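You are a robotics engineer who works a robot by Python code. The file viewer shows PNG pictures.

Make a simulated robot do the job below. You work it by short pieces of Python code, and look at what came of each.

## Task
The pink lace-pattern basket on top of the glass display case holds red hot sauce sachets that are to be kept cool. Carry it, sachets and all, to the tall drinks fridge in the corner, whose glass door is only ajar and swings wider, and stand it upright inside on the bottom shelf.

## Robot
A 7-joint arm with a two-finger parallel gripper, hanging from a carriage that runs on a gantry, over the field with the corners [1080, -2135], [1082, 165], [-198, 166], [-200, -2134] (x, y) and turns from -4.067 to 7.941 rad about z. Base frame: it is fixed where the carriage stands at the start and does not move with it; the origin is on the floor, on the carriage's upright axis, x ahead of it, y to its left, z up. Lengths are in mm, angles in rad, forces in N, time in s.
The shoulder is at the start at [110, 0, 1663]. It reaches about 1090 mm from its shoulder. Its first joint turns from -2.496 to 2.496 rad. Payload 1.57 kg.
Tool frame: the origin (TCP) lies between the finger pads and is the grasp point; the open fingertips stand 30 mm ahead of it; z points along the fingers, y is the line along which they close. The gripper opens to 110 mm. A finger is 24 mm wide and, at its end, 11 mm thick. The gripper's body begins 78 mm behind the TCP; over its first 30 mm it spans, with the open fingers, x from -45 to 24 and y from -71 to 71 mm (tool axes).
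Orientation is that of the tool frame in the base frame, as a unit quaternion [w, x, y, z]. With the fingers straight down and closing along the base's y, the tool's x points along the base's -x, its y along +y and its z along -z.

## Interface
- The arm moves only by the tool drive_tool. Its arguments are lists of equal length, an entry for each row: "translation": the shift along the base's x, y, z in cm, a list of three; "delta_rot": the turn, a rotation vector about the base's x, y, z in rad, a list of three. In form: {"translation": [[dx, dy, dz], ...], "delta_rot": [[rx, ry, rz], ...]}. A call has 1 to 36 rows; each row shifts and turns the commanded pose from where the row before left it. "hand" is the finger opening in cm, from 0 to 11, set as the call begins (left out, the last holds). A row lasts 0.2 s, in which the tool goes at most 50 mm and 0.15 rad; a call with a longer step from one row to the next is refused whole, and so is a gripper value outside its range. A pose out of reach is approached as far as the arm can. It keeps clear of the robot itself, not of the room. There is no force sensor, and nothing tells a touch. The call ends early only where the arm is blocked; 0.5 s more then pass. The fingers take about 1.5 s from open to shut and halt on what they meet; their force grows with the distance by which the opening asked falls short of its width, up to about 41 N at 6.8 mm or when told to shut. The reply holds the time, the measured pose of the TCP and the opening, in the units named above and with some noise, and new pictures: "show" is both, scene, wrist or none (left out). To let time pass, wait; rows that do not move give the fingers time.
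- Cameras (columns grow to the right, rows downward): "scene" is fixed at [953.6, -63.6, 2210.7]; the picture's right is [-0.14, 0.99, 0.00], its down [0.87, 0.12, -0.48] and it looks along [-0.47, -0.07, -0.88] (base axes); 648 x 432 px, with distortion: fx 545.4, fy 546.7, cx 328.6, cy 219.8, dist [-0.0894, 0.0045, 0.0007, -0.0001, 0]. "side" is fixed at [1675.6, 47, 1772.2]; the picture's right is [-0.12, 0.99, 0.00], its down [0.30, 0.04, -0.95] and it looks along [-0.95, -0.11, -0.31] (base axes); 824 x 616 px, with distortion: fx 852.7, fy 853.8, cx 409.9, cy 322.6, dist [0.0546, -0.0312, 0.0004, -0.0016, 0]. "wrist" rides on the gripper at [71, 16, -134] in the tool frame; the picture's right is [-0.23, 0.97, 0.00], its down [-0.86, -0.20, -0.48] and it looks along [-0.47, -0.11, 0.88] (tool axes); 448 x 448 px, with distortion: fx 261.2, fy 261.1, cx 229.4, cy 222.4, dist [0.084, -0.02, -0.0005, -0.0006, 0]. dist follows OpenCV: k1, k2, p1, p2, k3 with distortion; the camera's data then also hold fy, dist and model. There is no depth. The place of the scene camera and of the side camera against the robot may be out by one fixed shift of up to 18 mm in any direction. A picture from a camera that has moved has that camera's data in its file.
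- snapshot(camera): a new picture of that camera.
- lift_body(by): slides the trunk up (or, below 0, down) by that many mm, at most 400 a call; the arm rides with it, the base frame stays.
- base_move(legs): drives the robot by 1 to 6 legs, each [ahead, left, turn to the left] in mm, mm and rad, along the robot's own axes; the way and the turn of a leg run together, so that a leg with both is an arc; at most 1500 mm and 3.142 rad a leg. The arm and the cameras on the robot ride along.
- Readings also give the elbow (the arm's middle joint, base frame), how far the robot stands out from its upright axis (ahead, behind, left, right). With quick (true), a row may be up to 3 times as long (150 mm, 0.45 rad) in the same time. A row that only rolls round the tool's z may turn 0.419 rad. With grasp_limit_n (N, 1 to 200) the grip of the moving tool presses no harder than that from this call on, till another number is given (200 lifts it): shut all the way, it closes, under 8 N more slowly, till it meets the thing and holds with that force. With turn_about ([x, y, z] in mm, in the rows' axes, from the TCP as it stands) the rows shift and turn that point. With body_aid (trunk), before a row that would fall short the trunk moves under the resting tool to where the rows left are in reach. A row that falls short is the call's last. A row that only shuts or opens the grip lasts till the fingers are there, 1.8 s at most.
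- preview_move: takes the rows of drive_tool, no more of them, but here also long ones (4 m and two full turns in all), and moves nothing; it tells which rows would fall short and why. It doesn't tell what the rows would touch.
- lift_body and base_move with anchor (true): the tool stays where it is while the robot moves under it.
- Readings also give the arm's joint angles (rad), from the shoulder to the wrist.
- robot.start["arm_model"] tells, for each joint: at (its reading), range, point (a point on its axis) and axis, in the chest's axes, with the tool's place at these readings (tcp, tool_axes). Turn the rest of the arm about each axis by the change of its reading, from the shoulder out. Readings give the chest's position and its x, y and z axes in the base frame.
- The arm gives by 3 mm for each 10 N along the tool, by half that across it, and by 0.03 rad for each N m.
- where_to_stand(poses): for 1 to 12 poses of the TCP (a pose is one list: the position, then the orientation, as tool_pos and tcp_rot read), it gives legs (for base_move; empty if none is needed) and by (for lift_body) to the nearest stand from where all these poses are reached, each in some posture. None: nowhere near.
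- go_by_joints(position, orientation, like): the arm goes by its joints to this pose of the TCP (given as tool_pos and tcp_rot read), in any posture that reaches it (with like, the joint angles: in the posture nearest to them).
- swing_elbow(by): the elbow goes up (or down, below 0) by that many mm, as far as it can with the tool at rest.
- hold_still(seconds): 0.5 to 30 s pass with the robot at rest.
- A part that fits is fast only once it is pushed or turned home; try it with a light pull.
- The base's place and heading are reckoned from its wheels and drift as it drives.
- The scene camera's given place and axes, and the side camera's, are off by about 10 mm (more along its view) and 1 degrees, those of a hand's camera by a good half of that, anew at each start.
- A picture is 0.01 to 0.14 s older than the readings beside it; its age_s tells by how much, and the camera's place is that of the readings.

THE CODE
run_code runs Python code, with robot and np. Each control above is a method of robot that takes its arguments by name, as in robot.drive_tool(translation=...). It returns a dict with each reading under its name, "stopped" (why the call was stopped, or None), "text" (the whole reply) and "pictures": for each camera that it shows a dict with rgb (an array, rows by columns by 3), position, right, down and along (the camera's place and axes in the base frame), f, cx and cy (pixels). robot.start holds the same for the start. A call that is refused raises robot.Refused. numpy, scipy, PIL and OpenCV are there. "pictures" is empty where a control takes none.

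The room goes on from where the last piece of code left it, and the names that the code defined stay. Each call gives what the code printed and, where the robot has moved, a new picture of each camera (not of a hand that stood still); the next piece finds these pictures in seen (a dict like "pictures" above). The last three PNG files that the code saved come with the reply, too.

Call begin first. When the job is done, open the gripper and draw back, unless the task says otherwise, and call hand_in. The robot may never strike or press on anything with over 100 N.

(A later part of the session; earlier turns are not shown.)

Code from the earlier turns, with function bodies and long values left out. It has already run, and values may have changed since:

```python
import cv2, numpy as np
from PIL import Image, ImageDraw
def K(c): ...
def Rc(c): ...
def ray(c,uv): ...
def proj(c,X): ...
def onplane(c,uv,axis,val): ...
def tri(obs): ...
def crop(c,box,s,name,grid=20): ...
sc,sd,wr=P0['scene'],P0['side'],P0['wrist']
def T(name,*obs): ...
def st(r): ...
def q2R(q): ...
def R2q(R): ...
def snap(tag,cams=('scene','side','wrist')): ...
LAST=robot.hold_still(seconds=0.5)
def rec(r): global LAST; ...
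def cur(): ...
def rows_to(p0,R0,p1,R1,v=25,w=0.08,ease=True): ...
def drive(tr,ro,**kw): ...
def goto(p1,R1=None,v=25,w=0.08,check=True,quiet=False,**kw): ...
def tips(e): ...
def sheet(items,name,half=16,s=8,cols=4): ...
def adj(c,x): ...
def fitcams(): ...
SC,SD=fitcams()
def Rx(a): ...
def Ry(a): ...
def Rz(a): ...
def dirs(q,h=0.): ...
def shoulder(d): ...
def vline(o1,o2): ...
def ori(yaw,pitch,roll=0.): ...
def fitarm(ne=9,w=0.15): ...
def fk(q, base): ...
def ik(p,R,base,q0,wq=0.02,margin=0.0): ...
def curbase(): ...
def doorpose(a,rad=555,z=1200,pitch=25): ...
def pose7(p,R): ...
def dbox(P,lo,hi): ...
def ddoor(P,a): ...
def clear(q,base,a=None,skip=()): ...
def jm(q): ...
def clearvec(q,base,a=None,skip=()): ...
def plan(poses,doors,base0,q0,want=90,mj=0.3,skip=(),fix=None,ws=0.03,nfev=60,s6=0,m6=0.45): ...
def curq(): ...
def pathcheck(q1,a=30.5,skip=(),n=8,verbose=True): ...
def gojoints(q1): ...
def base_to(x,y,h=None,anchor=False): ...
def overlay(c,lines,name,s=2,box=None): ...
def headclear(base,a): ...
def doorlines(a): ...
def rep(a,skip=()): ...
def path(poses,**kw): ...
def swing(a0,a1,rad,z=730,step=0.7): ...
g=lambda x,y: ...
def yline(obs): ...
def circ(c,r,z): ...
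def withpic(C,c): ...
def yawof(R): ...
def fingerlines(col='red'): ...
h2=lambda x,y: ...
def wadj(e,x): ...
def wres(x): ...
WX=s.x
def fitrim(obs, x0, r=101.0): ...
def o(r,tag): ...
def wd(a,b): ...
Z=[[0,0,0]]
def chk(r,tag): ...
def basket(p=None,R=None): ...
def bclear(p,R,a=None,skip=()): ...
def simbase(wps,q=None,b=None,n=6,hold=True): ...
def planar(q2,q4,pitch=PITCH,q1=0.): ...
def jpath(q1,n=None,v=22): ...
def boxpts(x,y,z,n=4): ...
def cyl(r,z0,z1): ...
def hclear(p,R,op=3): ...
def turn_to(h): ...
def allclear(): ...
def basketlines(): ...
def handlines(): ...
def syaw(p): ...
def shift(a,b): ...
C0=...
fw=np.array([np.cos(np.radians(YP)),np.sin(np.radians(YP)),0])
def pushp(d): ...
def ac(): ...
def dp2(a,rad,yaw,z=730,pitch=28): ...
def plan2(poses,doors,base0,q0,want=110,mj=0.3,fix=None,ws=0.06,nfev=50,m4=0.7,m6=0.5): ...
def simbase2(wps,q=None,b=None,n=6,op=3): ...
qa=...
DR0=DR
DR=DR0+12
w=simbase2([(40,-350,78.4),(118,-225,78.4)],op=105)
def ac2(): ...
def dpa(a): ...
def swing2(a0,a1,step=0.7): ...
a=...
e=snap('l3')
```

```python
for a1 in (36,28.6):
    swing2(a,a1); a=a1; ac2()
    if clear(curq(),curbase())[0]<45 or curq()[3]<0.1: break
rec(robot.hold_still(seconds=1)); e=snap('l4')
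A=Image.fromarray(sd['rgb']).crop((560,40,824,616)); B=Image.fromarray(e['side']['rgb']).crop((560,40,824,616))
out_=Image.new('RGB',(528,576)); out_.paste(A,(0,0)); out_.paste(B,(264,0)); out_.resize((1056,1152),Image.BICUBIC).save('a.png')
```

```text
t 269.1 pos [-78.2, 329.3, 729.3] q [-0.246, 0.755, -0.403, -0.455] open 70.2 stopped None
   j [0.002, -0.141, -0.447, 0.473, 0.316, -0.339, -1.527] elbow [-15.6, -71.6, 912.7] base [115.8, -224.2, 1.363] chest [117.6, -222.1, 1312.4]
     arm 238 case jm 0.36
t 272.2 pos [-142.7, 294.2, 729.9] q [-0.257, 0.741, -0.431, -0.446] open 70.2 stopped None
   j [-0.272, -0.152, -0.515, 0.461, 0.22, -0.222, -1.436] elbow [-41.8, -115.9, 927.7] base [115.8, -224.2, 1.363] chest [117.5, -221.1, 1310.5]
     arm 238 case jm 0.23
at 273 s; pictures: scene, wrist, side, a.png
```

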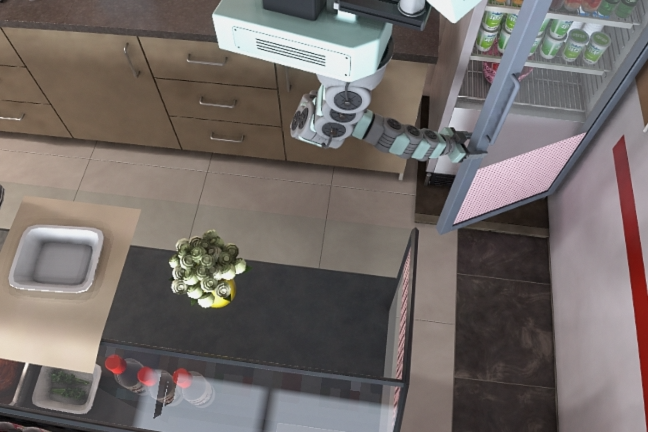

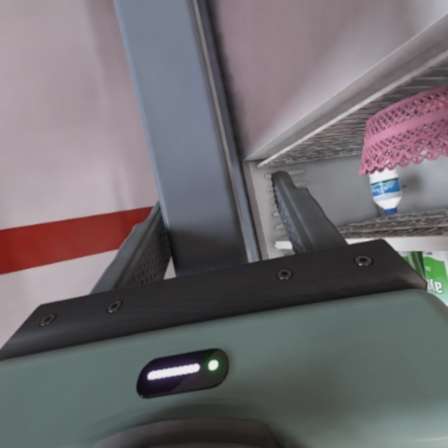

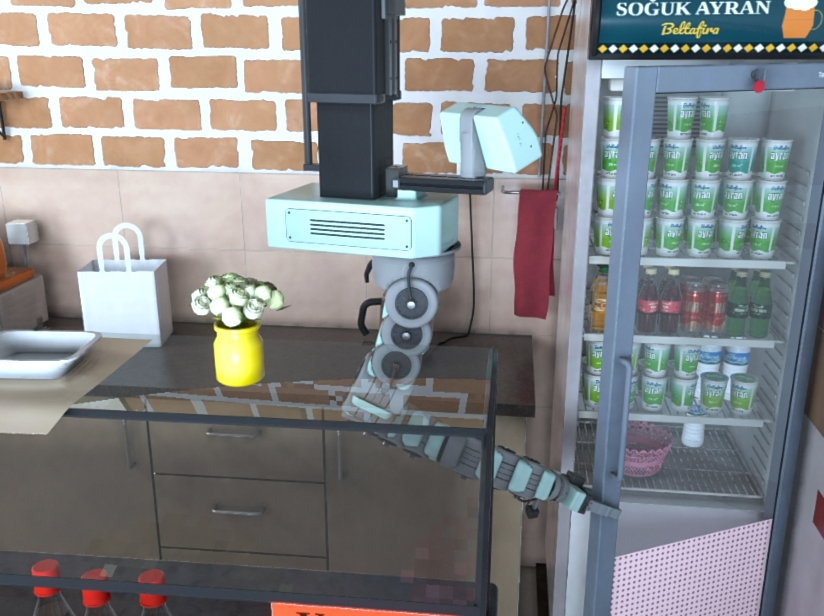

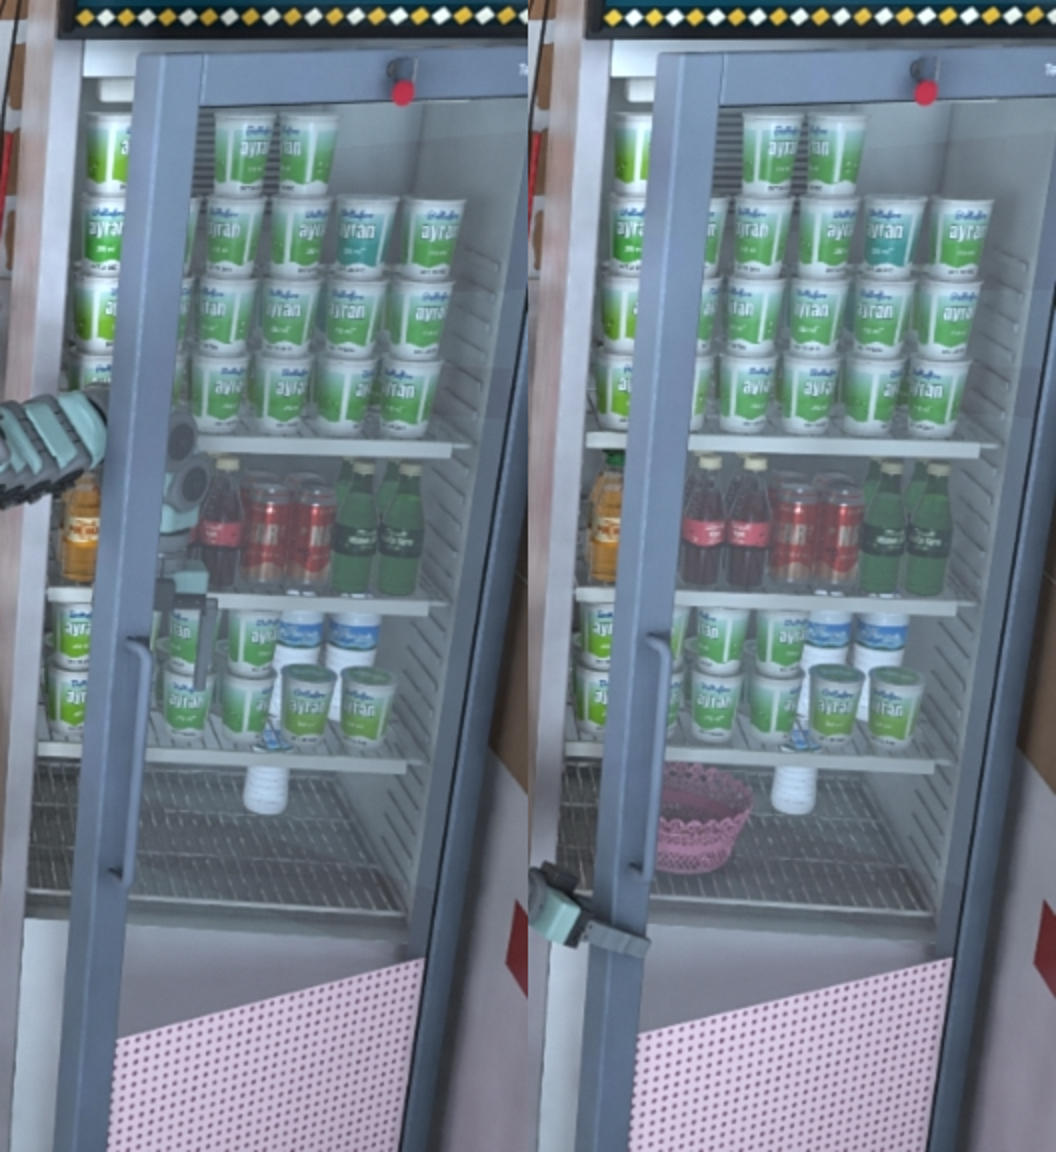

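```python
DA=29.7; DR=DR0
drive(Z*2,Z*2,hand=11.0)
b=LAST['robot x, y, heading']; u_=np.array([np.sin(np.radians(DA)),-np.cos(np.radians(DA))])
t1=np.array(b[:2])+120*u_
simbase2([(t1[0],t1[1],np.degrees(b[2])),(t1[0],t1[1]-280,np.degrees(b[2]))],op=110)
base_to(*t1); base_to(t1[0],t1[1]-280); ac()
rec(robot.hold_still(seconds=3)); e=snap('end')
for cam,C,c0 in(('scene',SC,sc),('side',SD,sd)):
    d=np.abs(cv2.GaussianBlur(e[cam]['rgb'],(3,3),0).astype(int)-cv2.GaussianBlur(c0['rgb'],(3,3),0).astype(int)).max(2)
    Image.fromarray(np.clip(d*4,0,255).astype(np.uint8)).save(f'diff_{cam}.png')
_=overlay(withpic(SD,e['side']),[(circ(C0+100*fw[:2],101,690),'cyan'),(circ(C0+100*fw[:2],73,596),'yellow')],'b.png',6,(560,390,730,530))
```

```text
(np.float64(175.2550402118889), np.float64(-328.43578173258294), np.float64(78.0941474763312)) tcp [-83.5 188.3 730.1] min hand/arm/head [(19, 'door'), (80, 'door'), (169, 'case')]
(np.float64(175.2550402118889), np.float64(-608.4357817325829), np.float64(78.0941474763312)) tcp [-83.5 -91.7 730.1] min hand/arm/head [(68, 'door'), (182, 'case'), (169, 'case')]
t 275.7 pos [-83.9, 191.9, 729.5] q [-0.26, 0.739, -0.435, -0.444] open 109.9 stopped None
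   j [-0.276, -0.152, -0.52, 0.459, 0.216, -0.216, -1.438] elbow [16.2, -219.6, 932.4] base [178.1, -322.4, 1.356] chest [176.4, -323.7, 1309.7]
t 277.9 pos [-81.8, -90.4, 730.1] q [-0.26, 0.739, -0.437, -0.443] open 109.9 stopped None
   j [-0.276, -0.152, -0.52, 0.459, 0.216, -0.216, -1.438] elbow [17.5, -501.7, 931.3] base [176.9, -606.4, 1.357] chest [175.5, -606.8, 1309.1]
     hand [(237, 'counter'), (314, 'door'), (333, 'caselow')] arm 180 case
at 281 s; pictures: scene, wrist, side, diff_scene.png, diff_side.png, b.png
```

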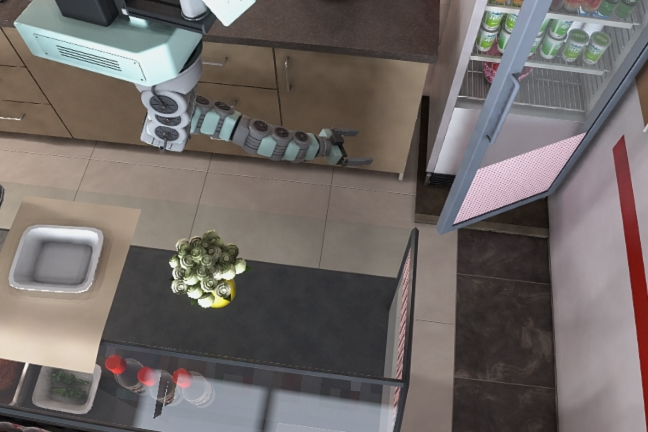

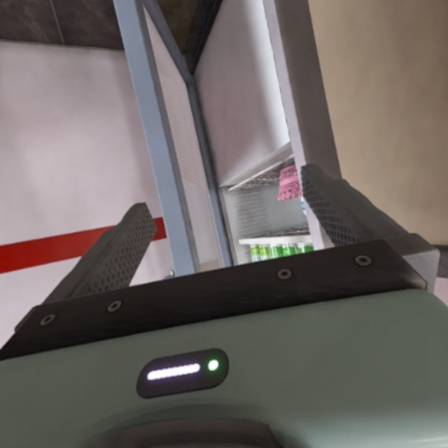

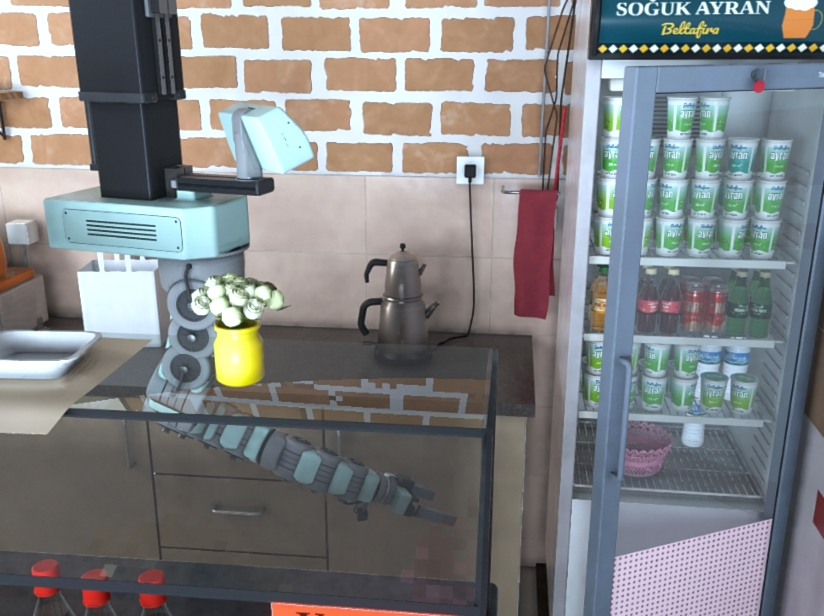

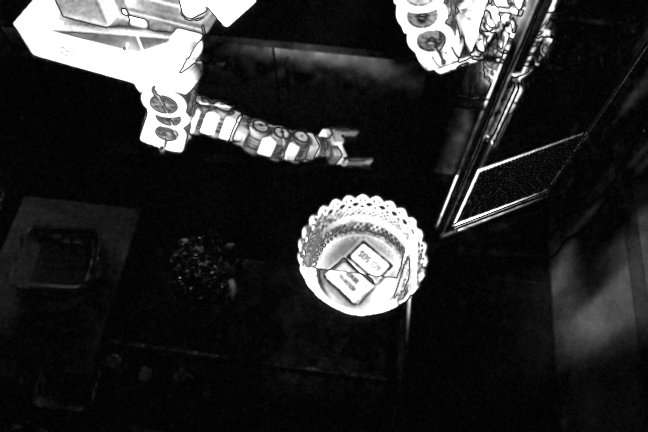

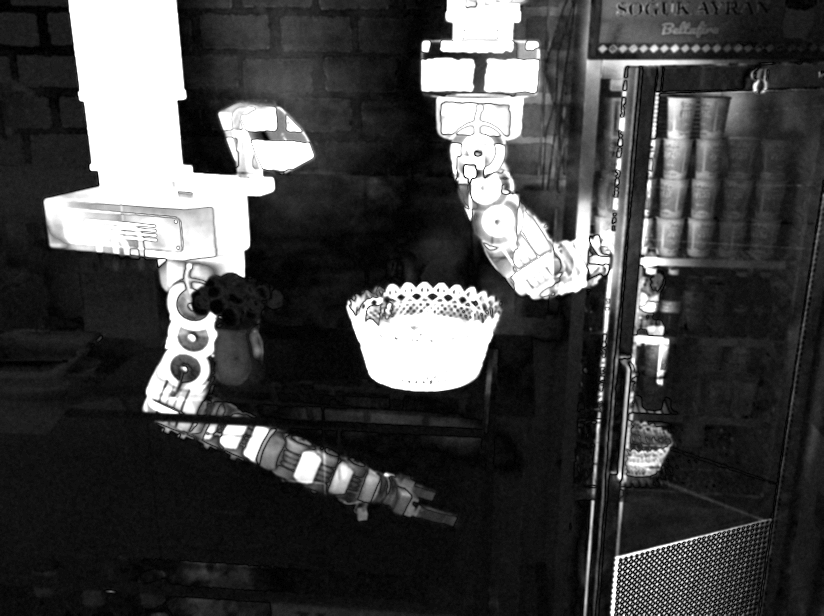

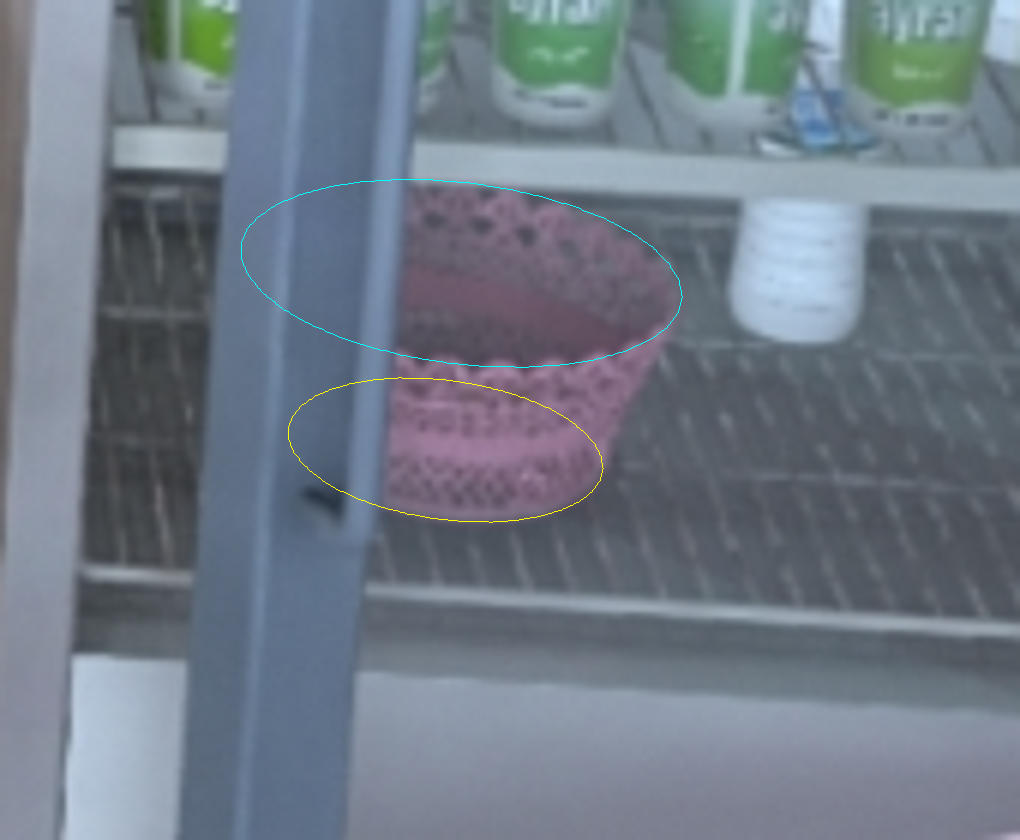

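Request:
hand_in()

```text
Handed in.
```

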